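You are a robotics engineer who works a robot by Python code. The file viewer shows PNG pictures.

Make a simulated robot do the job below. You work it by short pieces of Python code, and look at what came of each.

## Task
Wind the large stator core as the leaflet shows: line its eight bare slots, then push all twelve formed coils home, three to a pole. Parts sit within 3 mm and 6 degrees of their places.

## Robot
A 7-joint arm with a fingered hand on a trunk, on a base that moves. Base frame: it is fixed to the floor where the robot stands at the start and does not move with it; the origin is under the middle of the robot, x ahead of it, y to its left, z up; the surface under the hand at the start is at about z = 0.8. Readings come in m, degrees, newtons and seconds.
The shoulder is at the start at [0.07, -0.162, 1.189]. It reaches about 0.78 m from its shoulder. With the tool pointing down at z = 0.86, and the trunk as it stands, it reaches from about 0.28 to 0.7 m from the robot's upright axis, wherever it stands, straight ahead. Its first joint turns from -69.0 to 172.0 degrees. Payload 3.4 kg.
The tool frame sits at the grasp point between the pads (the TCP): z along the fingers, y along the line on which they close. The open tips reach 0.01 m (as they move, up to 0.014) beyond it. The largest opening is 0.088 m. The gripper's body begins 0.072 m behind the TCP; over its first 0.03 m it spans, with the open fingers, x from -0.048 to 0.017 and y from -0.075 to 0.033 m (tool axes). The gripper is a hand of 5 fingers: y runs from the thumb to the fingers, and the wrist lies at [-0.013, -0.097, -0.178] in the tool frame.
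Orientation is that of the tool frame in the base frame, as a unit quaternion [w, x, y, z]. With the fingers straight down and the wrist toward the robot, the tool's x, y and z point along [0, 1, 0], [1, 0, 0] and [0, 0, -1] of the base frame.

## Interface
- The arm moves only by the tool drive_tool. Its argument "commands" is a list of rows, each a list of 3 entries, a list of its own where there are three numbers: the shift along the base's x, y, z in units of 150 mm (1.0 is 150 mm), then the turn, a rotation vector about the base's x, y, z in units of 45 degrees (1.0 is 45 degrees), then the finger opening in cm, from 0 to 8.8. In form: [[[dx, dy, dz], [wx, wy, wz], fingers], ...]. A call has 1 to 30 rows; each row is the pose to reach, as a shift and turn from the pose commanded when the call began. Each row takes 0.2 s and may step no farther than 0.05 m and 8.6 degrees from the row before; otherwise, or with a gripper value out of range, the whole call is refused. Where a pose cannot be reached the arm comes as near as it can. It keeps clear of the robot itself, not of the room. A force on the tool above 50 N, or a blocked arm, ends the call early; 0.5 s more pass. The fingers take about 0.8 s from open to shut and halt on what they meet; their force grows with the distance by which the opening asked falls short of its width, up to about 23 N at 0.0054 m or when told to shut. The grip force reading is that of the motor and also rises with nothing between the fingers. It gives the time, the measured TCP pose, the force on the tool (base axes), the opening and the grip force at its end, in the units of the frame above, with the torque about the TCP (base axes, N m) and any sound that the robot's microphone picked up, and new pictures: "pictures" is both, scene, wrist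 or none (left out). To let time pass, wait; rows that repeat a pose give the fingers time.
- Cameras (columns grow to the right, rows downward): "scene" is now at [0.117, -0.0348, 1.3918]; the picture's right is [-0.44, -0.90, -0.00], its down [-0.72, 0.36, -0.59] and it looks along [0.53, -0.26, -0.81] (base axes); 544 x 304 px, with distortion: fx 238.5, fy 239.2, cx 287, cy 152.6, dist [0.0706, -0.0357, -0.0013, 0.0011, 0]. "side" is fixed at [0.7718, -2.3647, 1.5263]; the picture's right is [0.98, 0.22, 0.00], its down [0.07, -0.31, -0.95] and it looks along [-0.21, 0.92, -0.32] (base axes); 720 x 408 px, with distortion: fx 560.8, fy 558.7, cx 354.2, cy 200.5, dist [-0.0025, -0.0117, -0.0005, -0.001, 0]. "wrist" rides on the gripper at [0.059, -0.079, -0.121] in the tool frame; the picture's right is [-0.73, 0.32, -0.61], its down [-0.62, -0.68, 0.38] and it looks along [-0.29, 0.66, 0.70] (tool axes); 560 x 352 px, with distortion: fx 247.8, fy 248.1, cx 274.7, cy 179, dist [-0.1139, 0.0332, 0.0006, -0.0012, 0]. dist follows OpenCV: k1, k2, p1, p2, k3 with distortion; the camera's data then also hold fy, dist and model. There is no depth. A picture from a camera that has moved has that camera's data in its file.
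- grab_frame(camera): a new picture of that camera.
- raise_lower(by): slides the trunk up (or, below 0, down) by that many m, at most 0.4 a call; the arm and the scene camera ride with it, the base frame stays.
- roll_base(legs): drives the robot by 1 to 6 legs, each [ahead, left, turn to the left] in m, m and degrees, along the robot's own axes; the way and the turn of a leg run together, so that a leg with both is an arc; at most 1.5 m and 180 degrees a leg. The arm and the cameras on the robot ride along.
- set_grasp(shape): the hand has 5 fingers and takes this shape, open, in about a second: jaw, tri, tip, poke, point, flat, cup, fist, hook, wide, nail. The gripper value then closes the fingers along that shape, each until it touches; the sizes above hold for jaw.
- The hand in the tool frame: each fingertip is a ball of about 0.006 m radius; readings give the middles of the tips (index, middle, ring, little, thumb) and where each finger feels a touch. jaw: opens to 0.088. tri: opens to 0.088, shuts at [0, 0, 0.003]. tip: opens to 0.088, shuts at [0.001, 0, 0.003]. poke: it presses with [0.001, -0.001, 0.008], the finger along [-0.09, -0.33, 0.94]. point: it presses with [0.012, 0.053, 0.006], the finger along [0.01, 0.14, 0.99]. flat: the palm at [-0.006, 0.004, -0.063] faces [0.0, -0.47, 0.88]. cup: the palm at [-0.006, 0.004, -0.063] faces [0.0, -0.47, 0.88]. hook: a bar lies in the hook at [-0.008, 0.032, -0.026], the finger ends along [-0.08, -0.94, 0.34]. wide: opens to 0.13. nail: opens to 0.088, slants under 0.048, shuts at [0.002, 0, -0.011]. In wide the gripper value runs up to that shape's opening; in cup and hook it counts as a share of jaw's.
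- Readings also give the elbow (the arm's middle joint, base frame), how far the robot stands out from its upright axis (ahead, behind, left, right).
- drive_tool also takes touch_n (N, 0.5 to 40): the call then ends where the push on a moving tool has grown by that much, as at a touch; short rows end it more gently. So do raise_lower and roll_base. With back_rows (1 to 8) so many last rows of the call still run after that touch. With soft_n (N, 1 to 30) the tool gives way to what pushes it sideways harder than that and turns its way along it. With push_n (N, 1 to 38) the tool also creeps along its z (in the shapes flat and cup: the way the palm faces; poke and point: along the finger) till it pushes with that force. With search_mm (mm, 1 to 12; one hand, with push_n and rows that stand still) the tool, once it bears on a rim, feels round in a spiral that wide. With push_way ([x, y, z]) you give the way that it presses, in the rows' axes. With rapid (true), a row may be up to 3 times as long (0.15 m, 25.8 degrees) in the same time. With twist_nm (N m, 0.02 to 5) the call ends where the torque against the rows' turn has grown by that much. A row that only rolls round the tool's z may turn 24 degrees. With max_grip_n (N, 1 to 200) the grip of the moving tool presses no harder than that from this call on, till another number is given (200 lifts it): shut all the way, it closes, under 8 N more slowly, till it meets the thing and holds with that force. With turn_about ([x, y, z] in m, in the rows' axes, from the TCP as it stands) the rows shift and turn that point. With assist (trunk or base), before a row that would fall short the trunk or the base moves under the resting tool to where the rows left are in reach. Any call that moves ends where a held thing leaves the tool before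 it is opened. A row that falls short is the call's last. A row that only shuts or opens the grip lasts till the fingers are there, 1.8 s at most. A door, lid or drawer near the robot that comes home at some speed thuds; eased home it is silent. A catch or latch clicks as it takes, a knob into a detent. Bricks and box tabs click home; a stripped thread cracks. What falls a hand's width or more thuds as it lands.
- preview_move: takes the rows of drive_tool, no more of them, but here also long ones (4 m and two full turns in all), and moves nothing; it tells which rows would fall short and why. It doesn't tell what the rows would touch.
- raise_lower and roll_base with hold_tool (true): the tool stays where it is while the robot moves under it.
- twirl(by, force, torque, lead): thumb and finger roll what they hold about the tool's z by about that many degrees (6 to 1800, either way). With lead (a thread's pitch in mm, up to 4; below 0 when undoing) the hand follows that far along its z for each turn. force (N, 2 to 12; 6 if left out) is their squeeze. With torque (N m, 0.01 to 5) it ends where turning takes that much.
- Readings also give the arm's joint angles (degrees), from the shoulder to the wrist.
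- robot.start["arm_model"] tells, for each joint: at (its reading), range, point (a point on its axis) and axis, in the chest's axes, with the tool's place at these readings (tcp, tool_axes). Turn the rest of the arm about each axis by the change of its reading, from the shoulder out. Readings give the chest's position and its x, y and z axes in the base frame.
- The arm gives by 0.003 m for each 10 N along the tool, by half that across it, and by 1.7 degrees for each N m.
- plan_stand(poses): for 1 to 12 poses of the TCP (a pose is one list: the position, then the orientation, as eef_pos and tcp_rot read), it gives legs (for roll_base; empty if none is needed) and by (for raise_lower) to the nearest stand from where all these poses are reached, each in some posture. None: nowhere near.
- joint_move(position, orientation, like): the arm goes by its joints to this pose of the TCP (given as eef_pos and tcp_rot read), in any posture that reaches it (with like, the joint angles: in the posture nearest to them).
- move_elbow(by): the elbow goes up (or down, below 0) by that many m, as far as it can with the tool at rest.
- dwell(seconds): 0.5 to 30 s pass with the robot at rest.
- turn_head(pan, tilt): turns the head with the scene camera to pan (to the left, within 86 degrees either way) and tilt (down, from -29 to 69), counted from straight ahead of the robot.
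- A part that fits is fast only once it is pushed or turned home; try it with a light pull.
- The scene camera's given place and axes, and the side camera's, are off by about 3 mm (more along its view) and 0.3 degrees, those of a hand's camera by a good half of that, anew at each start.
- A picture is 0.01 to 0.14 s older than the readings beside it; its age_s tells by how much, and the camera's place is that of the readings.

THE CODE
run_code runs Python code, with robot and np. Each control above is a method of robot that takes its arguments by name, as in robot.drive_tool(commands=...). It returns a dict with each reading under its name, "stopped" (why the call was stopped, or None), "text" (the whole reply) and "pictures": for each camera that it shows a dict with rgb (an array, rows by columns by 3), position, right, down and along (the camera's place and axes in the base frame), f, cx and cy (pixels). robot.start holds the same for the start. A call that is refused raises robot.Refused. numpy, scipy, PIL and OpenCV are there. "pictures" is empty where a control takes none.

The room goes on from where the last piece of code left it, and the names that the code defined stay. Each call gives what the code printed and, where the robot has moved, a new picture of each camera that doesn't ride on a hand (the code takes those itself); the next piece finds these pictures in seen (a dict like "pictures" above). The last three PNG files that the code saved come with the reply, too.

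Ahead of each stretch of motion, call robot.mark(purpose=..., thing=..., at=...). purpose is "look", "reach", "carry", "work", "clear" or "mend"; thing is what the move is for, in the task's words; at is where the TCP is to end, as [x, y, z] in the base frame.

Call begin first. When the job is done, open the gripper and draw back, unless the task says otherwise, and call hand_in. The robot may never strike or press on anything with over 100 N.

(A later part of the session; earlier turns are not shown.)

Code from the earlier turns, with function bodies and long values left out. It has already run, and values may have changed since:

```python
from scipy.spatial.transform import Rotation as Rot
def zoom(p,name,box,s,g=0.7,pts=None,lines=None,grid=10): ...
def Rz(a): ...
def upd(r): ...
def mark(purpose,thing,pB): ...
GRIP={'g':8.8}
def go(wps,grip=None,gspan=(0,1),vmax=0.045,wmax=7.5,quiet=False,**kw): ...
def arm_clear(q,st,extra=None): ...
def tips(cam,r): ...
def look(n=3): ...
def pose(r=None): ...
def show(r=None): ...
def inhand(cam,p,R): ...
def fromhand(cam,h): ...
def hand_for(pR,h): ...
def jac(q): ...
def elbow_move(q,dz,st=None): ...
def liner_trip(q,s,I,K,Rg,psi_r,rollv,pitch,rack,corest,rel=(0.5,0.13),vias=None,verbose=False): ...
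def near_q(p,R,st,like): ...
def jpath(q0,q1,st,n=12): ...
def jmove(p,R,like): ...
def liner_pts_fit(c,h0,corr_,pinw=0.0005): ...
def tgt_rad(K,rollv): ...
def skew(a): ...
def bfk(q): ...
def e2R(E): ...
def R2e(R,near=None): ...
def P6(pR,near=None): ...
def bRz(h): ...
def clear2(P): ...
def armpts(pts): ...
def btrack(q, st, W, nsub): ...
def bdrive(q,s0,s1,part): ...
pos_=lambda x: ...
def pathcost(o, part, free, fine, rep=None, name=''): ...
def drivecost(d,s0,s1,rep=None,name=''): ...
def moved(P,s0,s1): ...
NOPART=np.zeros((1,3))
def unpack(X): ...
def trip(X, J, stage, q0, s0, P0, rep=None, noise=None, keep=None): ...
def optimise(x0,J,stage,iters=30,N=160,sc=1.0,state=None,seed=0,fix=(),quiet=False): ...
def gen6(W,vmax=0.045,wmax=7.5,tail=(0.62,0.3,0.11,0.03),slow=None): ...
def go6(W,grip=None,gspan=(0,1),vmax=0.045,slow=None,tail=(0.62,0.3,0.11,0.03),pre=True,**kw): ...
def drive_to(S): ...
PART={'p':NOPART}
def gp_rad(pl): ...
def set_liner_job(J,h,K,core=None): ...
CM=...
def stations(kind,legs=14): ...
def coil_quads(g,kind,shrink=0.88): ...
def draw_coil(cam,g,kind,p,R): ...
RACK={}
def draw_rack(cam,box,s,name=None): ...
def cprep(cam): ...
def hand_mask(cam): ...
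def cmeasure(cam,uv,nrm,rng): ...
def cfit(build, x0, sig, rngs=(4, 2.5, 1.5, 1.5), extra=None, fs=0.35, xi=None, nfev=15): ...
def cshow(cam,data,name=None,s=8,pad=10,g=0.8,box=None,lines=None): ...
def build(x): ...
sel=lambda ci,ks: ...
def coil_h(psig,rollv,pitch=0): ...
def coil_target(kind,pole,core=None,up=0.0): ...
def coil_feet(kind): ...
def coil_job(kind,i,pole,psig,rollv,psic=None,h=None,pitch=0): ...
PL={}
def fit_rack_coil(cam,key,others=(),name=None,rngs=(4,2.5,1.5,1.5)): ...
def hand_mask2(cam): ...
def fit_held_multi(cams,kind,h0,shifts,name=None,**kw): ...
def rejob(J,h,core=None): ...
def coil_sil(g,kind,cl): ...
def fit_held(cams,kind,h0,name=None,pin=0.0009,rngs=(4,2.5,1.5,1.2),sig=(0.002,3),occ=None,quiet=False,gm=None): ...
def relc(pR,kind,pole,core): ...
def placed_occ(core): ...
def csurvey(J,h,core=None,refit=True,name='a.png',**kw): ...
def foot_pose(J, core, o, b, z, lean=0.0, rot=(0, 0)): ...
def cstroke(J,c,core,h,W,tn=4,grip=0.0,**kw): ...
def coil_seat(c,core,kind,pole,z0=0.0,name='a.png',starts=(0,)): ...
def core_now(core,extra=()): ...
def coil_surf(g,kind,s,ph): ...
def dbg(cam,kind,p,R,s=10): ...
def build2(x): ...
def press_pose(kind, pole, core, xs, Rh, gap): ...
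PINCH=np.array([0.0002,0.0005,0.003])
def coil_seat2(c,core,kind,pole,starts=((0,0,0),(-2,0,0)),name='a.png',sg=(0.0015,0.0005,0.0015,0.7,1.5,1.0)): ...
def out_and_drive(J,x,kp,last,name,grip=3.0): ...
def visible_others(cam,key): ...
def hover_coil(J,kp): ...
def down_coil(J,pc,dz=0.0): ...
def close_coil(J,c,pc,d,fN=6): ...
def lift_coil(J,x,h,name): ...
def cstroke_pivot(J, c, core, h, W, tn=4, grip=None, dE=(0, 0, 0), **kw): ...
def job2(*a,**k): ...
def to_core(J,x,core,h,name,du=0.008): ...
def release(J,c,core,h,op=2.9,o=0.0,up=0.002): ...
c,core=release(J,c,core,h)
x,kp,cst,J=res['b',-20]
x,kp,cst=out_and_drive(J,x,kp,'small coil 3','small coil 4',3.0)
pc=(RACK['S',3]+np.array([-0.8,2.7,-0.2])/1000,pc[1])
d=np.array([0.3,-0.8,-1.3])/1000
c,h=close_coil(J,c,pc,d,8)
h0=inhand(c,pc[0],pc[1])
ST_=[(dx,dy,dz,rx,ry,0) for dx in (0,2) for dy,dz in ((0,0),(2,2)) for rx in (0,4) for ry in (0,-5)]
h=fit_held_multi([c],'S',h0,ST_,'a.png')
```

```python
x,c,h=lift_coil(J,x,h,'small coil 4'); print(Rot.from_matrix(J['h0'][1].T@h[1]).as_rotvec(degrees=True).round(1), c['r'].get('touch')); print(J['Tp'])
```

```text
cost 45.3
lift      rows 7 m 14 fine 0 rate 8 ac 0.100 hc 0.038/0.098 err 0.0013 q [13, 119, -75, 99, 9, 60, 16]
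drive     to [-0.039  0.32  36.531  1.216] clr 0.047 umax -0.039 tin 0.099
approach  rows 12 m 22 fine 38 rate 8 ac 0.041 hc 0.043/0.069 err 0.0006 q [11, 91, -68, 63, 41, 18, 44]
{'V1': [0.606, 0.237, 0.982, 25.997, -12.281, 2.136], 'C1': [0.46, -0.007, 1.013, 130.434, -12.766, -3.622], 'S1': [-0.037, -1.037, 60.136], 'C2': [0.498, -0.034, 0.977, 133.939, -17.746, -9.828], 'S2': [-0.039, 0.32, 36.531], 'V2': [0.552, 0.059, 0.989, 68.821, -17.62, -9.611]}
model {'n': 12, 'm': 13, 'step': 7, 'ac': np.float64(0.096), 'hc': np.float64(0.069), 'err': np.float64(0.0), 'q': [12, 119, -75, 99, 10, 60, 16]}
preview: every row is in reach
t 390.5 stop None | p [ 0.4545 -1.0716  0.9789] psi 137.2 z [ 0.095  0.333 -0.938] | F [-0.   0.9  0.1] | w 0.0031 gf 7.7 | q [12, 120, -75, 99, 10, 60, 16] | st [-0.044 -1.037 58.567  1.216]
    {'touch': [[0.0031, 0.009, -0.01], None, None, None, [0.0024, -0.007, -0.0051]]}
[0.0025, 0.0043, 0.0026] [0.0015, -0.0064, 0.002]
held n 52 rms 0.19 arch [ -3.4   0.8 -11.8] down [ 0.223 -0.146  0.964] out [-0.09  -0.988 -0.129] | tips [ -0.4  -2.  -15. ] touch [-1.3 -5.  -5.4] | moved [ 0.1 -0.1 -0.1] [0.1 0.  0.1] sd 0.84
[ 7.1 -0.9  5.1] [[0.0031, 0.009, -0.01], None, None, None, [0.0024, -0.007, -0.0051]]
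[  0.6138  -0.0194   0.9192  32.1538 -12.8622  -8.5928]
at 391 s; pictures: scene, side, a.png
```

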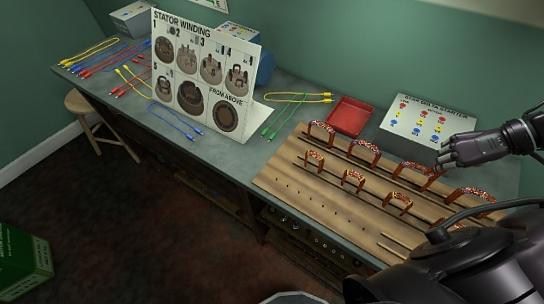

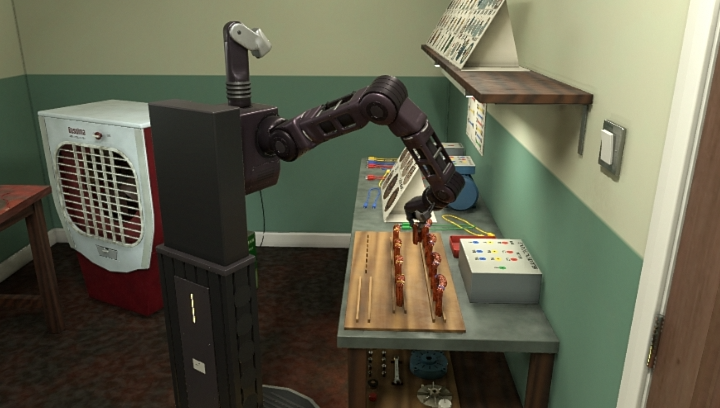

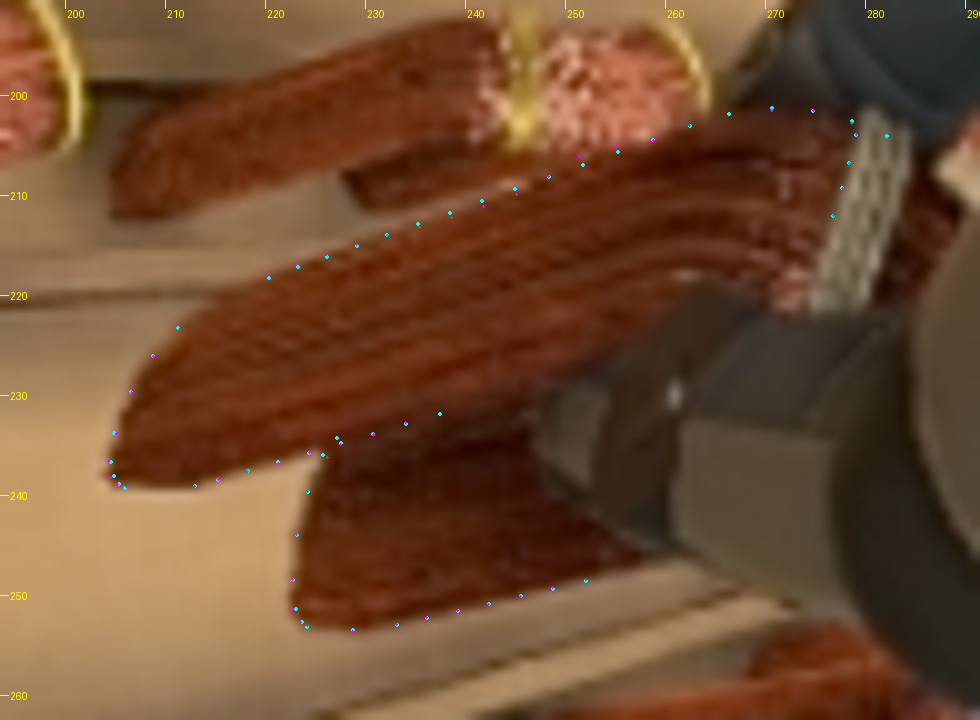

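```python
c2=look(5); h2=fit_held([c2],'S',h,None,rngs=(2.5,1.5,1.2))
x,kp,cst=optimise(x,J,4,iters=20,N=160,sc=0.4)
```

```text
held n 51 rms 0.19 arch [ -3.3   0.9 -11.8] down [ 0.222 -0.147  0.964] out [-0.09  -0.987 -0.13 ] | tips [ -0.4  -2.  -15.1] touch [-1.2 -4.9 -5.5] | moved [ 0.   0.  -0.1] [ 0.  -0.1  0. ] sd 0.85
cost 37.9
drive     to [-0.044  0.29  38.757  1.216] clr 0.042 umax -0.044 tin 0.101
approach  rows 13 m 21 fine 39 rate 8 ac 0.031 hc 0.042/0.065 err 0.0006 q [11, 92, -68, 64, 43, 18, 47]
{'V1': [0.606, 0.237, 0.982, 25.997, -12.281, 2.136], 'C1': [0.46, -0.007, 1.013, 130.434, -12.766, -3.622], 'S1': [-0.037, -1.037, 60.136], 'C2': [0.498, -0.034, 0.977, 133.939, -17.746, -9.828], 'S2': [-0.044, 0.29, 38.757], 'V2': [0.553, 0.041, 0.979, 67.133, -14.469, -9.401]}
at 391 s; pictures: none, as the robot has not moved
```

```python
x,kp=to_core(J,x,core,h,'small coil 4')
c=look(5); h=fit_held_multi([c],'S',h,[(0,0,0),(0,0,0,4,0,0),(0,0,0,0,-3,0)],'a.png'); J['h']=h; rejob(J,h); print(J['Tp'])
x,kp,cst=optimise(x,J,5,iters=8,N=140,sc=0.3); print(kp['approach'].round(3))
```

```text
drive clr 0.037 umax -0.036 tin 0.108
t 397.0 stop None | p [0.428  0.0997 0.9777] psi 118.8 z [ 0.195  0.285 -0.938] | F [ 0.5 -0.1 -0.6] | w 0.0031 gf 8.4 | q [12, 120, -75, 99, 10, 60, 16] | st [-0.035  0.291 40.12   1.215]
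    {'touch': [[0.0028, 0.0088, -0.0101], None, None, None, [0.002, -0.0067, -0.0052]]}
landed off [0.001 0.001 1.374]
cost 16.9
approach  rows 13 m 21 fine 42 rate 7 ac 0.031 hc 0.040/0.066 err 0.0007 q [20, 94, -82, 67, 56, 20, 38]
{'V1': [0.606, 0.237, 0.982, 25.997, -12.281, 2.136], 'C1': [0.46, -0.007, 1.013, 130.434, -12.766, -3.622], 'S1': [-0.037, -1.037, 60.136], 'C2': [0.498, -0.034, 0.977, 133.939, -17.746, -9.828], 'S2': [-0.044, 0.29, 38.745], 'V2': [0.554, 0.047, 0.971, 66.214, -14.153, -9.316]}
held n 48 rms 0.18 arch [ -3.1   0.9 -12.1] down [ 0.218 -0.148  0.965] out [-0.088 -0.987 -0.132] | tips [ -0.5  -1.8 -15.3] touch [-1.2 -4.3 -5.5] | moved [ 0.  -0.1 -0.1] [0.  0.1 0. ] sd 0.86
[  0.614   -0.0196   0.919   32.2782 -12.5768  -8.747 ]
cost 17.4
approach  rows 13 m 22 fine 42 rate 7 ac 0.030 hc 0.038/0.066 err 0.0006 q [19, 94, -81, 67, 55, 21, 39]
{'V1': [0.606, 0.237, 0.982, 25.997, -12.281, 2.136], 'C1': [0.46, -0.007, 1.013, 130.434, -12.766, -3.622], 'S1': [-0.037, -1.037, 60.136], 'C2': [0.498, -0.034, 0.977, 133.939, -17.746, -9.828], 'S2': [-0.044, 0.29, 38.745], 'V2': [0.558, 0.047, 0.965, 64.631, -14.304, -9.274]}
[[  0.428   0.1     0.978 115.798 -17.704  -9.887]
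 [  0.558   0.047   0.965  64.631 -14.304  -9.274]
 [  0.614  -0.02    0.939  32.278 -12.577  -8.747]
 [  0.614  -0.02    0.919  32.278 -12.577  -8.747]
 [  0.614  -0.02    0.859  32.278 -12.577  -8.747]]
at 397 s; pictures: scene, side, a.png
```

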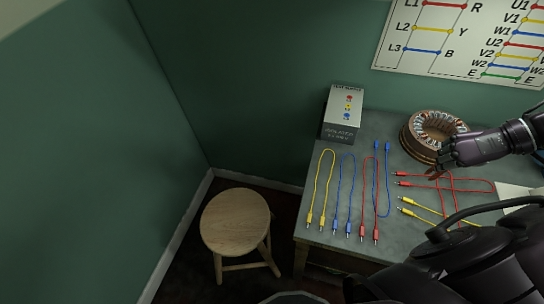

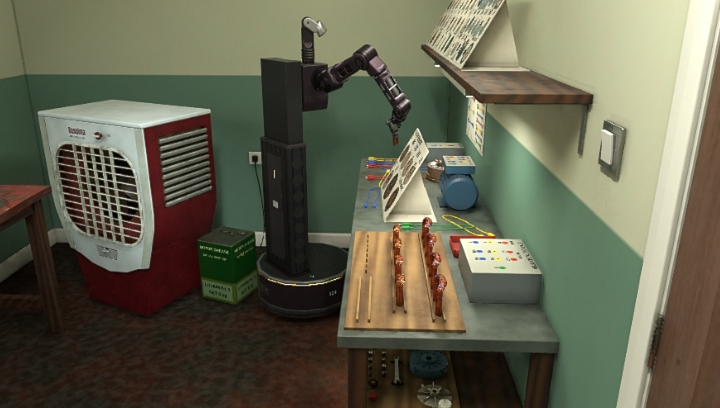

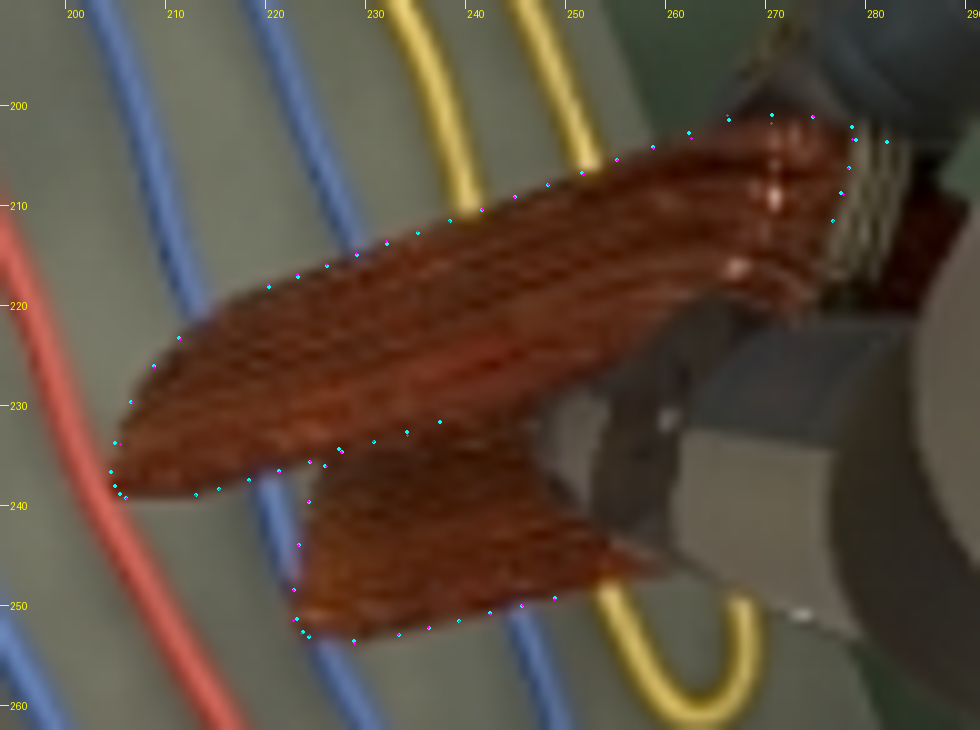

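```python
go6(kp['approach'][:-1]); c,core,h=csurvey(J,h,core,False,'a.png'); zoom(c,'b.png',(60,60,560,352),2.2)
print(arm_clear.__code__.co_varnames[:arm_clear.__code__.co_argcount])
```

```text
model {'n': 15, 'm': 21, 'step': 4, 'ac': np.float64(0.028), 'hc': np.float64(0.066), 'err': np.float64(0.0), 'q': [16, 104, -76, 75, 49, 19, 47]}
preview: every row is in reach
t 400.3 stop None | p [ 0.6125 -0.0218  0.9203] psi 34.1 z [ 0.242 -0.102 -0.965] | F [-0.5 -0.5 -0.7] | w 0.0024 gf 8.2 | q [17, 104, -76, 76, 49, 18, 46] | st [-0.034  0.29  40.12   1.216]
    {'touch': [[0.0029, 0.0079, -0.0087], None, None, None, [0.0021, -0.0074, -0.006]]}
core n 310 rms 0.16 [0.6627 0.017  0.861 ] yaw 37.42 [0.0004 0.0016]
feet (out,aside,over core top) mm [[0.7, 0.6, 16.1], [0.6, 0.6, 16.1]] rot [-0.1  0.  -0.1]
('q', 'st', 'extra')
at 400 s; pictures: scene, side, a.png, b.png
```

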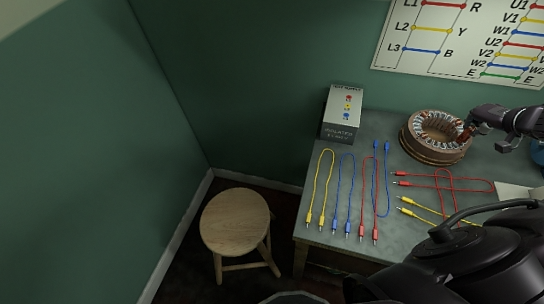

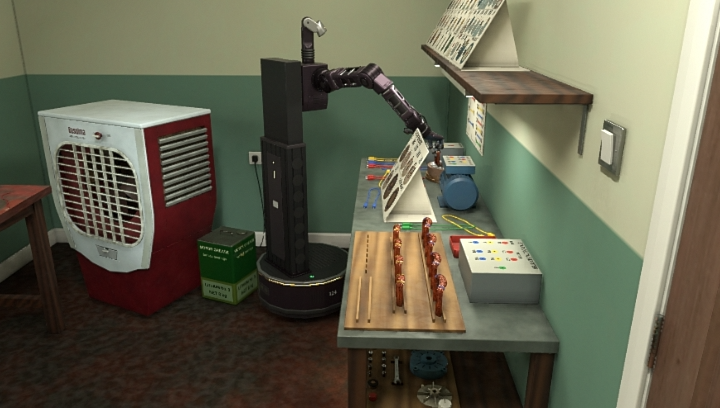

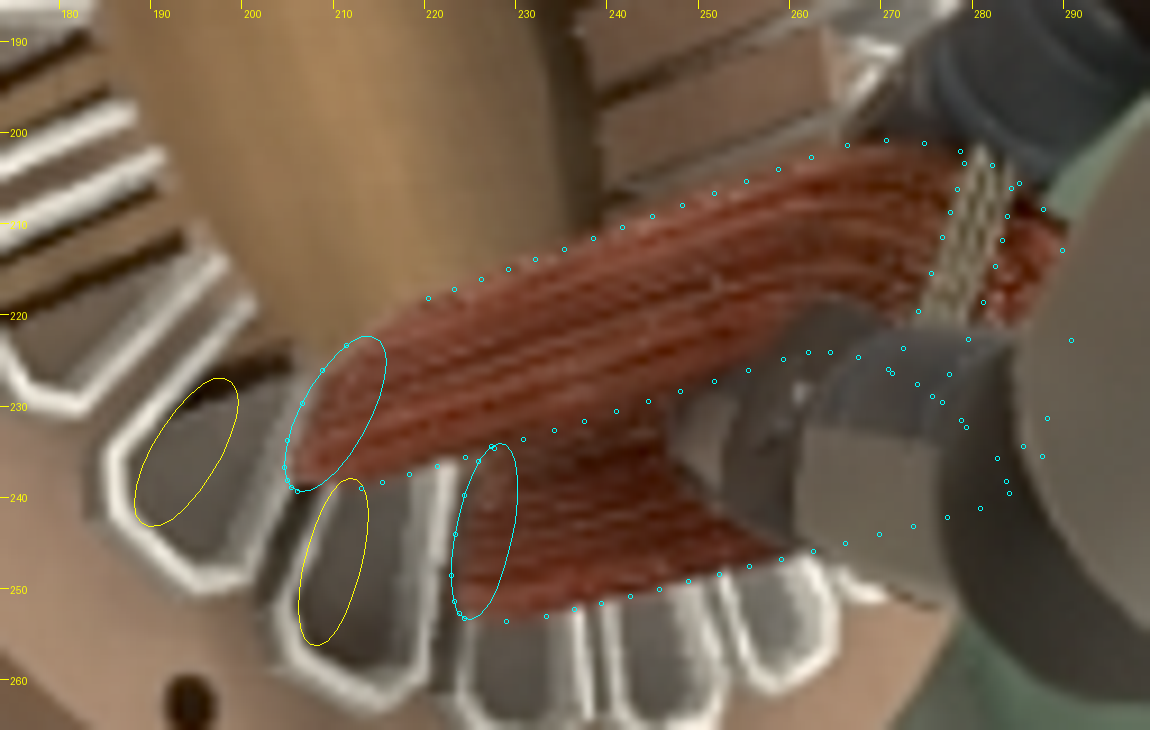

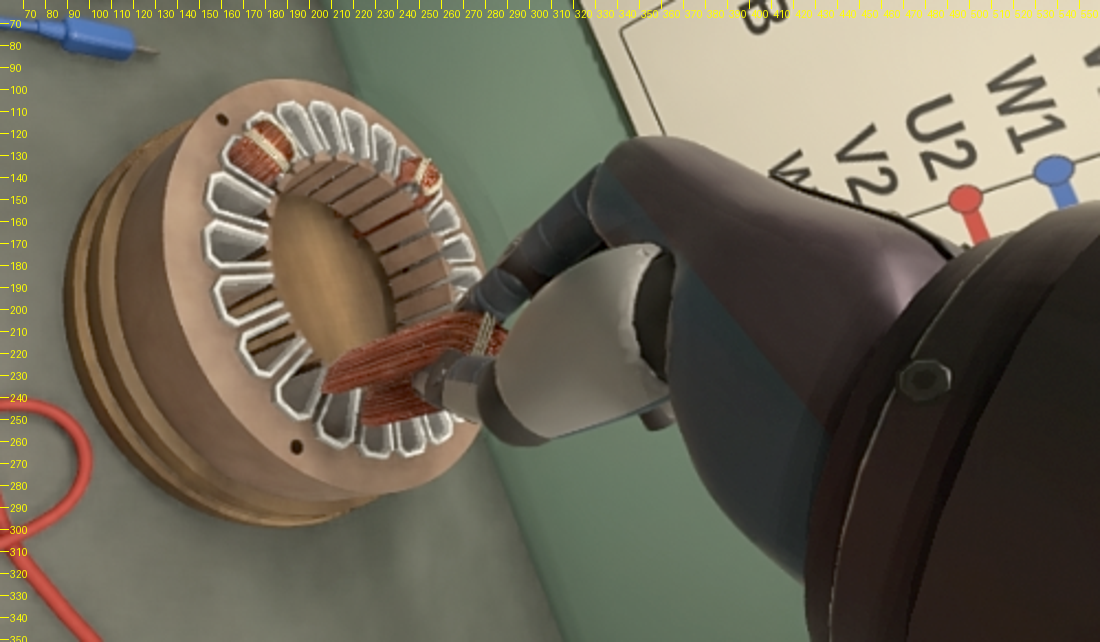

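```python
FEED2=[(-0.4,0,12,0),(-0.5,0,8,0),(-0.5,0,4.5,0),(-0.5,0,2,0),(-0.5,0,-1,0),(-0.5,0,-4.5,0),(-0.4,0,-9,0),(-0.4,0,-14,0),(-0.3,0,-19,0),(-0.2,0,-24,0),(-0.2,0,-28,0),(-0.2,0,-30,0)]
mark('work','small coil 4',J['Tq'][:3]+[0,0,0.015])
r=cstroke(J,c,core,h,FEED2,tn=3.5)
c,core,h=csurvey(J,h,core,False,'a.png')
```

```text
t 403.2 stop None | p [ 0.615  -0.0191  0.8748] psi 34.1 z [ 0.24  -0.101 -0.965] | F [-0.6 -0.7 -0.8] | w 0.0024 gf 8.1 | q [19, 97, -80, 70, 54, 19, 40] | st [-0.034  0.29  40.12   1.216]
    {'touch': [[0.0037, 0.0094, -0.0099], None, None, None, [0.0023, -0.0058, -0.0056]]}
core n 261 rms 0.17 [0.6642 0.0186 0.8616] yaw 37.37 [0.0008 0.0019]
feet (out,aside,over core top) mm [[-0.8, 0.3, -30.1], [-0.8, 0.3, -30.0]] rot [-0.2 -0.  -0. ]
at 403 s; pictures: scene, side, a.png
```

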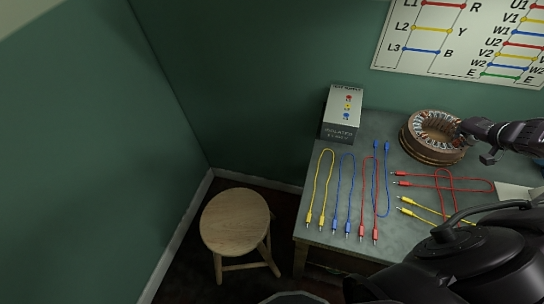

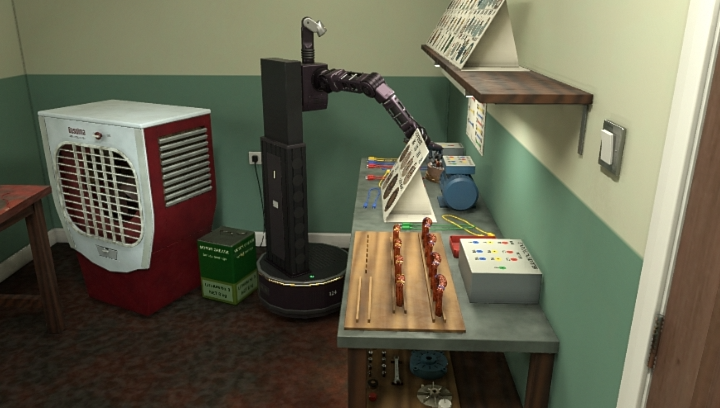

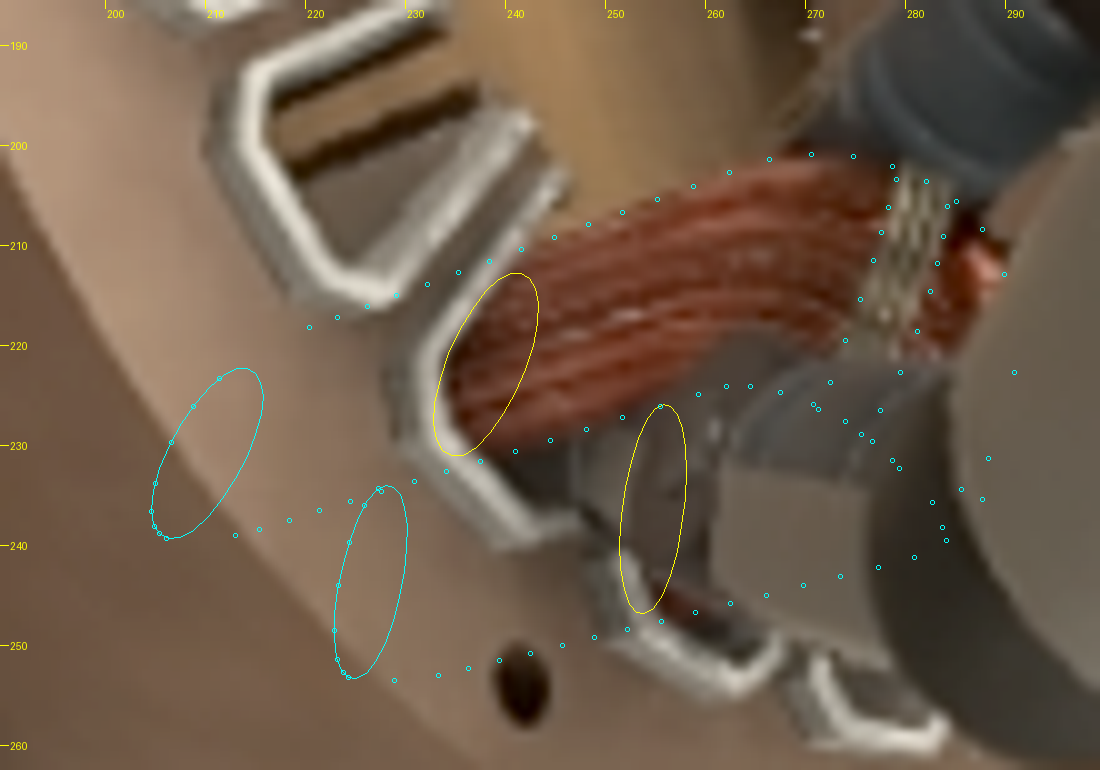

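```python
c,core=release(J,c,core,h,o=-0.3); zoom(c,'b.png',(100,60,420,330),3.3)
```

```text
t 405.8 stop None | p [ 0.6148 -0.0197  0.8754] psi 34.1 z [ 0.243 -0.103 -0.965] | F [-0.1 -1.1 -0.1] | w 0.0312 gf 0.1 | q [19, 98, -80, 70, 54, 20, 40] | st [-0.035  0.29  40.116  1.216]
    {'touch': [None, None, None, None, [0.0026, -0.0265, 0.0103]]}
None
core n 245 rms 0.17 [0.6653 0.0187 0.861 ] yaw 37.47 [-0.0026  0.004 ]
coil S D off mm [-0.02 -0.14 -1.01] rot [-0.1  0.9 -0.3] n 29 rms 0.19 sd [0.49 0.42 0.49] [0.6 1.2 0.8]
at 406 s; pictures: scene, side, a.png, b.png
```

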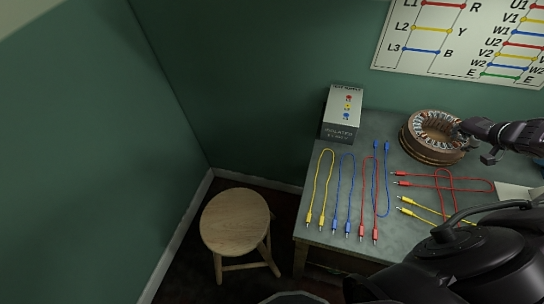

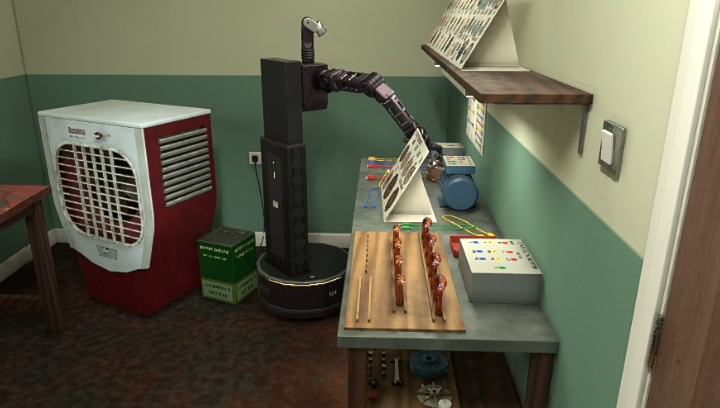

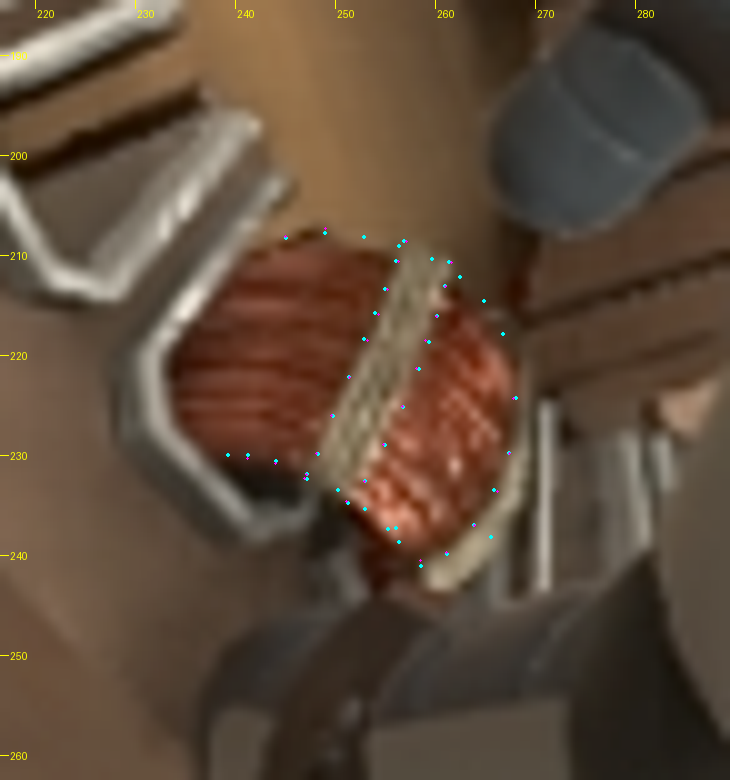

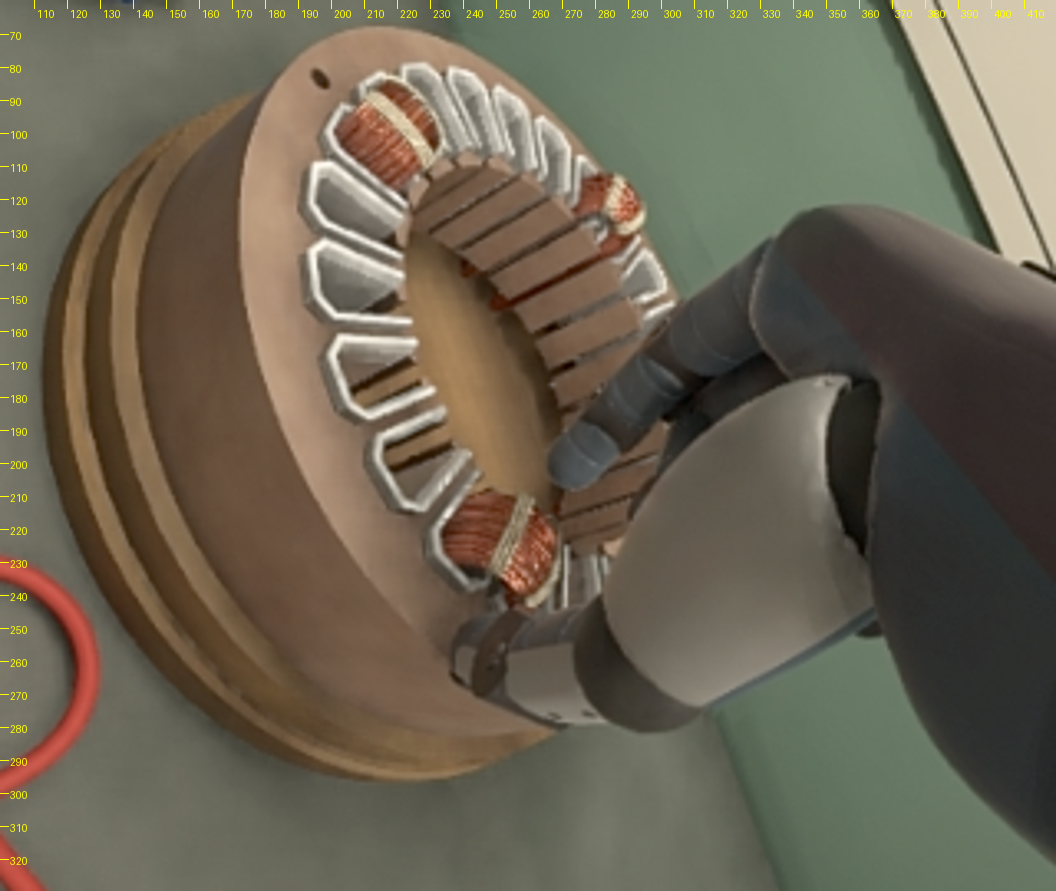

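```python
for k in ['S','M','L']:
    s=np.linspace(-4,4,801); P=(coil_surf(CM,k,s,np.full(801,np.pi/2))+coil_surf(CM,k,s,np.full(801,-np.pi/2)))/2; dl=np.linalg.norm(np.diff(P,axis=0),axis=1); print(k,dl.sum().round(1),((P[1:]+P[:-1])/2*dl[:,None]).sum(0)/dl.sum())
res={}
for rl in (0,-6):
    Jt=job2('M',0,'D',180,rl,37.5,4.5,0.010); Jt['lift']=0.055
    x0=PL['SD3'][0].copy(); x0[13]=-1.04+0.44; x0[:6]=[0.55,0.05,0.98,65,-10,-5]
    print('=== +180',rl); res[rl]=optimise(x0,Jt,0,iters=45,N=160,sc=0.7,seed=2)+(Jt,)
```

```text
S 121.0 [ -0.4875  -0.     -25.6871]
M 170.0 [ -3.8627  -0.     -25.2668]
L 220.7 [ -9.8127  -0.     -25.6117]
=== +180 0
cost 78.9
out       rows 11 m 15 fine 0 rate 7 ac 0.030 hc 0.053/0.053 err 0.0006 q [12, 132, -100, 100, 13, 63, 10]
drive     to [-0.044 -0.507 63.015  1.216] clr 0.061 umax -0.035 tin 0.107
reach     rows 8 m 13 fine 23 rate 8 ac 0.094 hc 0.058/0.088 err 0.0007 q [17, 105, -116, 75, -11, 57, -27]
lift      rows 8 m 14 fine 0 rate 8 ac 0.104 hc 0.069/0.114 err 0.0005 q [11, 133, -103, 105, 8, 63, 6]
drive     to [-0.042  0.092 63.048  1.216] clr 0.049 umax -0.042 tin 0.142
approach  rows 15 m 16 fine 32 rate 7 ac 0.025 hc 0.038/0.050 err 0.0014 q [1, 106, -81, 78, 58, 23, 64]
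{'V1': [0.471, 0.006, 0.937, 66.823, -7.668, -4.241], 'C1': [0.366, -0.336, 1.006, 103.895, -5.237, 2.954], 'S1': [-0.044, -0.507, 63.015], 'C2': [0.421, -0.172, 1.002, 132.599, -1.328, 0.213], 'S2': [-0.042, 0.092, 63.048], 'V2': [0.562, -0.008, 0.982, 64.079, 1.85, 3.541]}
=== +180 -6
cost 76.0
out       rows 11 m 13 fine 0 rate 7 ac 0.030 hc 0.046/0.071 err 0.0005 q [9, 134, -89, 103, 10, 63, 15]
drive     to [-0.033 -0.523 61.279  1.216] clr 0.048 umax -0.033 tin 0.110
reach     rows 8 m 14 fine 22 rate 8 ac 0.077 hc 0.061/0.077 err 0.0008 q [21, 107, -116, 79, -13, 58, -29]
lift      rows 6 m 15 fine 0 rate 8 ac 0.107 hc 0.047/0.116 err 0.0003 q [16, 132, -106, 105, 3, 61, -4]
drive     to [-0.046  0.135 59.555  1.216] clr 0.050 umax -0.033 tin 0.125
approach  rows 15 m 15 fine 32 rate 8 ac 0.034 hc 0.049/0.072 err 0.0018 q [2, 105, -80, 78, 58, 18, 57]
{'V1': [0.498, 0.026, 0.926, 68.264, -9.709, -4.789], 'C1': [0.393, -0.29, 1.026, 109.021, -5.907, 0.866], 'S1': [-0.033, -0.523, 61.279], 'C2': [0.413, -0.199, 0.989, 141.506, -6.98, 1.734], 'S2': [-0.046, 0.135, 59.555], 'V2': [0.556, 0.003, 1.036, 73.436, -5.04, 3.647]}
at 406 s; pictures: none, as the robot has not moved
```

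```python
x,kp,cst,J=res[0]
x,kp,cst=optimise(x,J,0,iters=12,N=160,sc=0.25,seed=3); PL['MD3']=(x,kp,cst)
PART['p']=NOPART; mark('clear','small coil 4',kp['out'][-1,:3]); go6(kp['out'],4.5,(0.3,0.9))
mark('reach','middle coil 1',J['G'][:3]); r=upd(robot.set_grasp(shape='tri')); show(); print(r['fingertips']); GRIP['g']=8.8
x,kp,cst=optimise(x,J,1,iters=6,N=140,sc=0.2,quiet=True); drive_to(unpack(x)['S1'])
x,kp,cst=optimise(x,J,2,iters=5,N=140,sc=0.3); print(kp['reach'].round(3))
```

```text
cost 78.7
out       rows 11 m 15 fine 0 rate 7 ac 0.030 hc 0.052/0.053 err 0.0006 q [11, 130, -101, 96, 11, 66, 6]
drive     to [-0.039 -0.502 63.597  1.216] clr 0.056 umax -0.035 tin 0.107
reach     rows 8 m 13 fine 24 rate 8 ac 0.086 hc 0.057/0.087 err 0.0006 q [18, 105, -120, 75, -9, 56, -29]
lift      rows 6 m 15 fine 0 rate 8 ac 0.098 hc 0.065/0.116 err 0.0004 q [8, 132, -101, 104, 3, 64, 2]
drive     to [-0.042  0.095 62.657  1.216] clr 0.051 umax -0.039 tin 0.140
approach  rows 16 m 16 fine 32 rate 8 ac 0.025 hc 0.037/0.052 err 0.0015 q [-1, 105, -80, 77, 57, 23, 64]
{'V1': [0.47, 0.006, 0.93, 68.792, -8.381, -4.003], 'C1': [0.361, -0.347, 1.005, 108.782, -4.979, 2.423], 'S1': [-0.039, -0.502, 63.597], 'C2': [0.423, -0.18, 1.004, 141.495, -0.163, 0.591], 'S2': [-0.042, 0.095, 62.657], 'V2': [0.555, -0.005, 0.977, 67.785, 1.217, 3.89]}
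model {'n': 15, 'm': 14, 'step': 5, 'ac': np.float64(0.026), 'hc': np.float64(0.052), 'err': np.float64(0.0), 'q': [12, 130, -101, 96, 10, 66, 7]}
preview: every row is in reach
t 409.7 stop None | p [ 0.3239 -0.0579  1.0058] psi 108.8 z [ 0.099 -0.008 -0.995] | F [ 0.1 -0.3  0. ] | w 0.0438 gf 0.0 | q [11, 131, -102, 97, 11, 66, 6] | st [-0.036  0.29  40.12   1.216]
t 410.6 stop None | p [ 0.324  -0.0578  1.0057] psi 108.8 z [ 0.099 -0.008 -0.995] | F [0.2 0.3 0.1] | w 0.0845 gf 0.0 | q [11, 131, -102, 97, 11, 66, 6] | st [-0.036  0.29  40.12   1.216]
[[0.0078, 0.0479, 0.0025], [-0.0077, 0.0438, 0.0038], [-0.0208, -0.0054, -0.046], [-0.0293, -0.0069, -0.0522], [0.0004, -0.0506, 0.0011]]
drive clr 0.060 umax -0.036 tin 0.107
t 415.0 stop None | p [ 0.4393 -0.6863  1.0049] psi 131.2 z [ 0.093  0.031 -0.995] | F [-0.4 -0.  -0.1] | w 0.0871 gf 0.0 | q [11, 131, -101, 97, 11, 66, 6] | st [-0.025 -0.503 62.56   1.215]
landed off [ 0.012 -0.01  -0.368]
cost 49.6
reach     rows 8 m 13 fine 27 rate 8 ac 0.080 hc 0.057/0.090 err 0.0006 q [17, 106, -117, 80, -12, 53, -28]
lift      rows 6 m 15 fine 0 rate 8 ac 0.092 hc 0.057/0.117 err 0.0003 q [8, 132, -102, 104, 2, 64, 1]
drive     to [-0.039  0.084 61.952  1.215] clr 0.047 umax -0.025 tin 0.147
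approach  rows 16 m 16 fine 31 rate 8 ac 0.024 hc 0.037/0.044 err 0.0016 q [-2, 106, -75, 80, 57, 20, 63]
{'V1': [0.47, 0.006, 0.93, 68.792, -8.381, -4.003], 'C1': [0.361, -0.347, 1.005, 108.782, -4.979, 2.423], 'S1': [-0.037, -0.493, 62.928], 'C2': [0.416, -0.196, 1.003, 141.566, 0.461, 1.332], 'S2': [-0.039, 0.084, 61.952], 'V2': [0.548, 0.004, 0.976, 68.716, 1.047, 3.424]}
[[  0.439  -0.686   1.005 131.365  -5.173   2.21 ]
 [  0.416  -0.804   0.918 180.      0.      4.5  ]
 [  0.416  -0.804   0.868 180.      0.      4.5  ]]
at 415 s; pictures: scene, side
```

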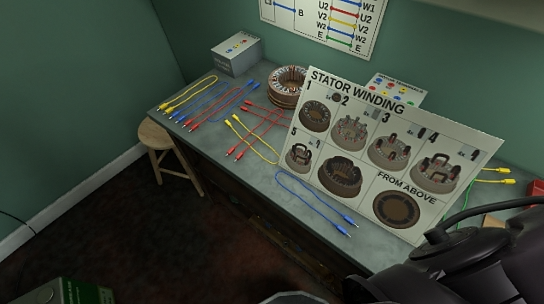

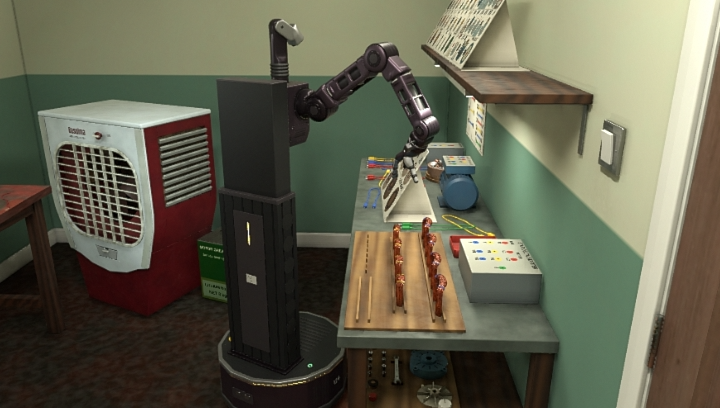

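```python
def hover_coil(J,kp,op=3.2,up=0.022):
    W=kp['reach'].copy(); W[-1,2]+=up; go6(W,op,(0.05,0.7)); key=(J['kind'],J['i'])
    c=look(5); pc=fit_rack_coil(c,key,visible_others(c,key),'a.png'); print('to go',((hand_for(pc,J['h0'])[0]-pose()[0])*1000).round(1),c['r']['fingertips']); return c,pc
c,pc=hover_coil(J,kp); zoom(c,'b.png',(60,60,480,352),2.6)
```

```text
model {'n': 11, 'm': 13, 'step': 5, 'ac': np.float64(0.076), 'hc': np.float64(0.09), 'err': np.float64(0.0), 'q': [14, 110, -114, 82, -13, 54, -27]}
preview: every row is in reach
t 417.5 stop None | p [ 0.4164 -0.8074  0.8904] psi -179.9 z [ 0.081 -0.005 -0.997] | F [-0.2 -0.2 -0.2] | w 0.0322 gf 0.0 | q [15, 111, -114, 83, -14, 54, -27] | st [-0.025 -0.503 62.554  1.215]
coil ('M', 0) n 187 rms 0.25 d mm [-0.64 -0.28 -0.92] [-0.22  0.44] yaw 0.3 sd [0.14 0.11 0.25]
to go [ -1.5   3.1 -22.9] [[0.0074, 0.0213, 0.0033], [-0.008, 0.0212, 0.0031], [-0.0208, -0.0054, -0.046], [-0.0308, -0.0066, -0.0511], [-0.0001, -0.0219, 0.0017]]
at 418 s; pictures: scene, side, a.png, b.png
```

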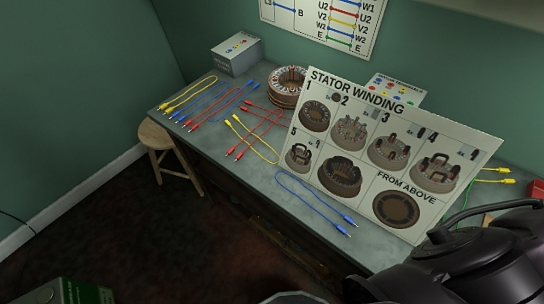

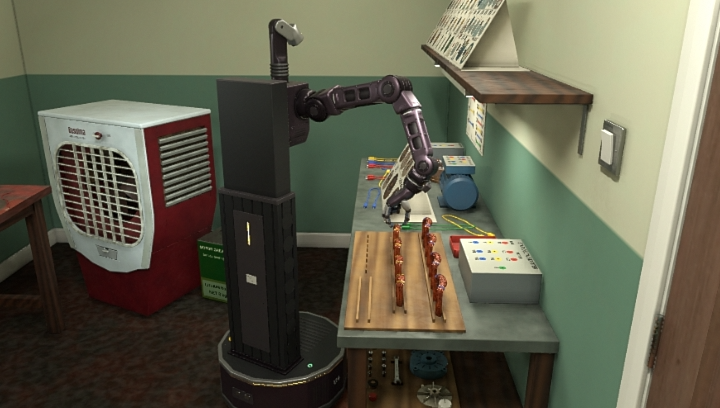

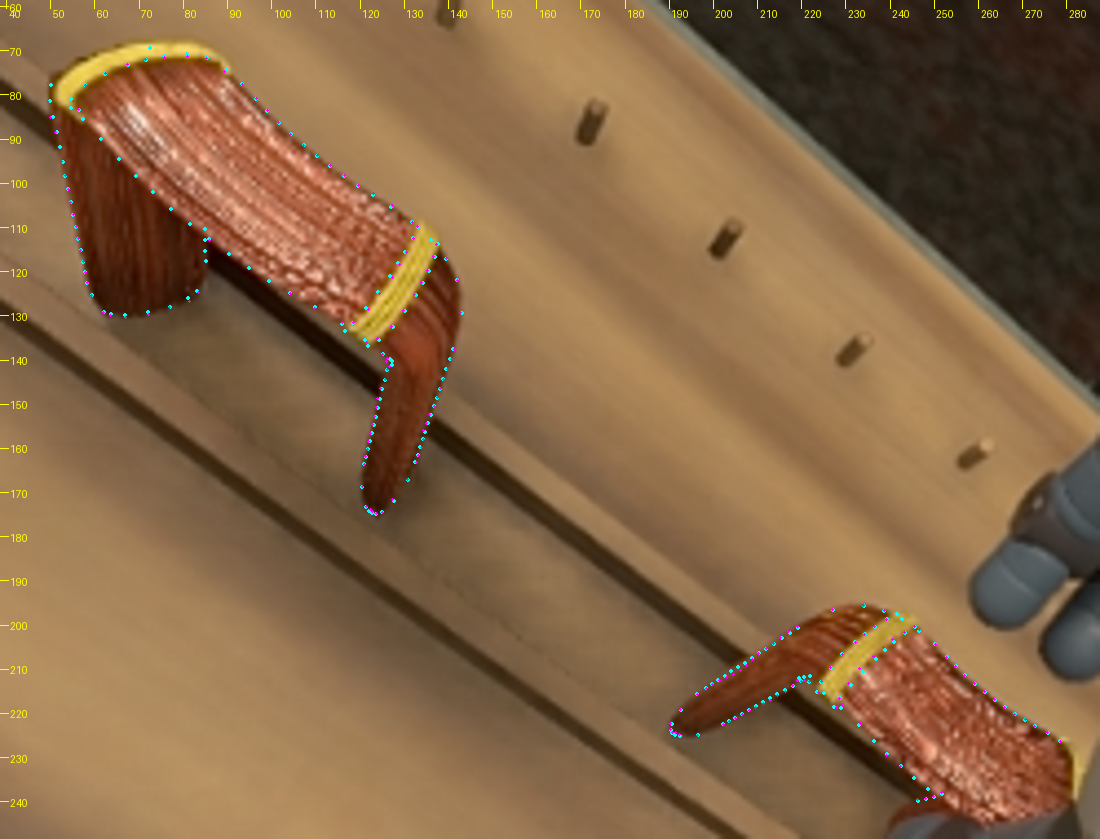

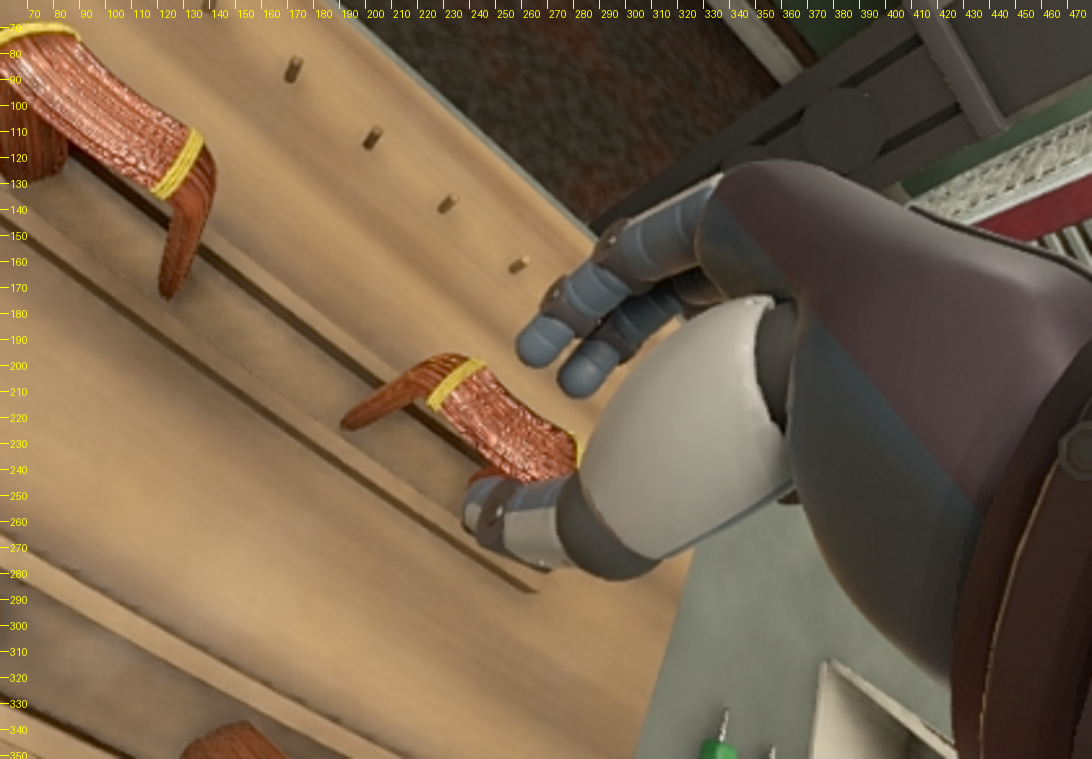

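```python
def job3(kind,i,pole,psig,roll,psic,pitch,depth):
    # the arch lies on the middle line of the fingers' V, depth over the tips
    global PINCH
    PINCH=np.array([-0.0002-depth*np.tan(np.radians(-roll)),0.0003+0.13*depth,0.003-depth])
    Jn=coil_job(kind,i,pole,psig,roll,psic,None,pitch); Jn['near']=0.58*psig; Jn['lift']=0.055; return Jn
J=job3('M',0,'D',180,0,37.5,4.5,0.010)
def down_coil(J,pc,dz=0.0):
    key=(J['kind'],J['i']); Rg=Rz(0)@e2R(J['G'][3:]); gp=pc[0]-Rg@J['h0'][0]+[0,0,dz]
    go([(gp+[0,0,0.012],Rg),(gp,Rg)],vmax=0.012)
    c=look(5); pc=fit_rack_coil(c,key,visible_others(c,key),'a.png'); d=pc[0]-c['tcp'][1]@J['h0'][0]+[0,0,dz]-pose()[0]; print('left',(d*1000).round(1))
    print('tips rel arch',((tips(c,c['r'])[[0,1,4]]-pc[0])*1000).round(1).tolist())
    return c,pc,d
c,pc,d=down_coil(J,pc)
```

```text
t 418.7 stop None | p [ 0.4171 -0.8033  0.8664] psi 180.0 z [ 0.074  0.004 -0.997] | F [0.5 0.9 0.2] | w 0.0327 gf 0.1 | q [16, 107, -116, 81, -12, 53, -27] | st [-0.025 -0.503 62.554  1.215]
coil ('M', 0) n 187 rms 0.28 d mm [-0.82 -0.96 -1.01] [-0.06  0.47] yaw 0.5 sd [0.13 0.1  0.19]
left [-0.1 -2.2  1.1]
tips rel arch [[-19.8, -4.9, -12.6], [-18.7, 10.1, -12.6], [25.6, 1.8, -9.0]]
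at 419 s; pictures: scene, side, a.png
```

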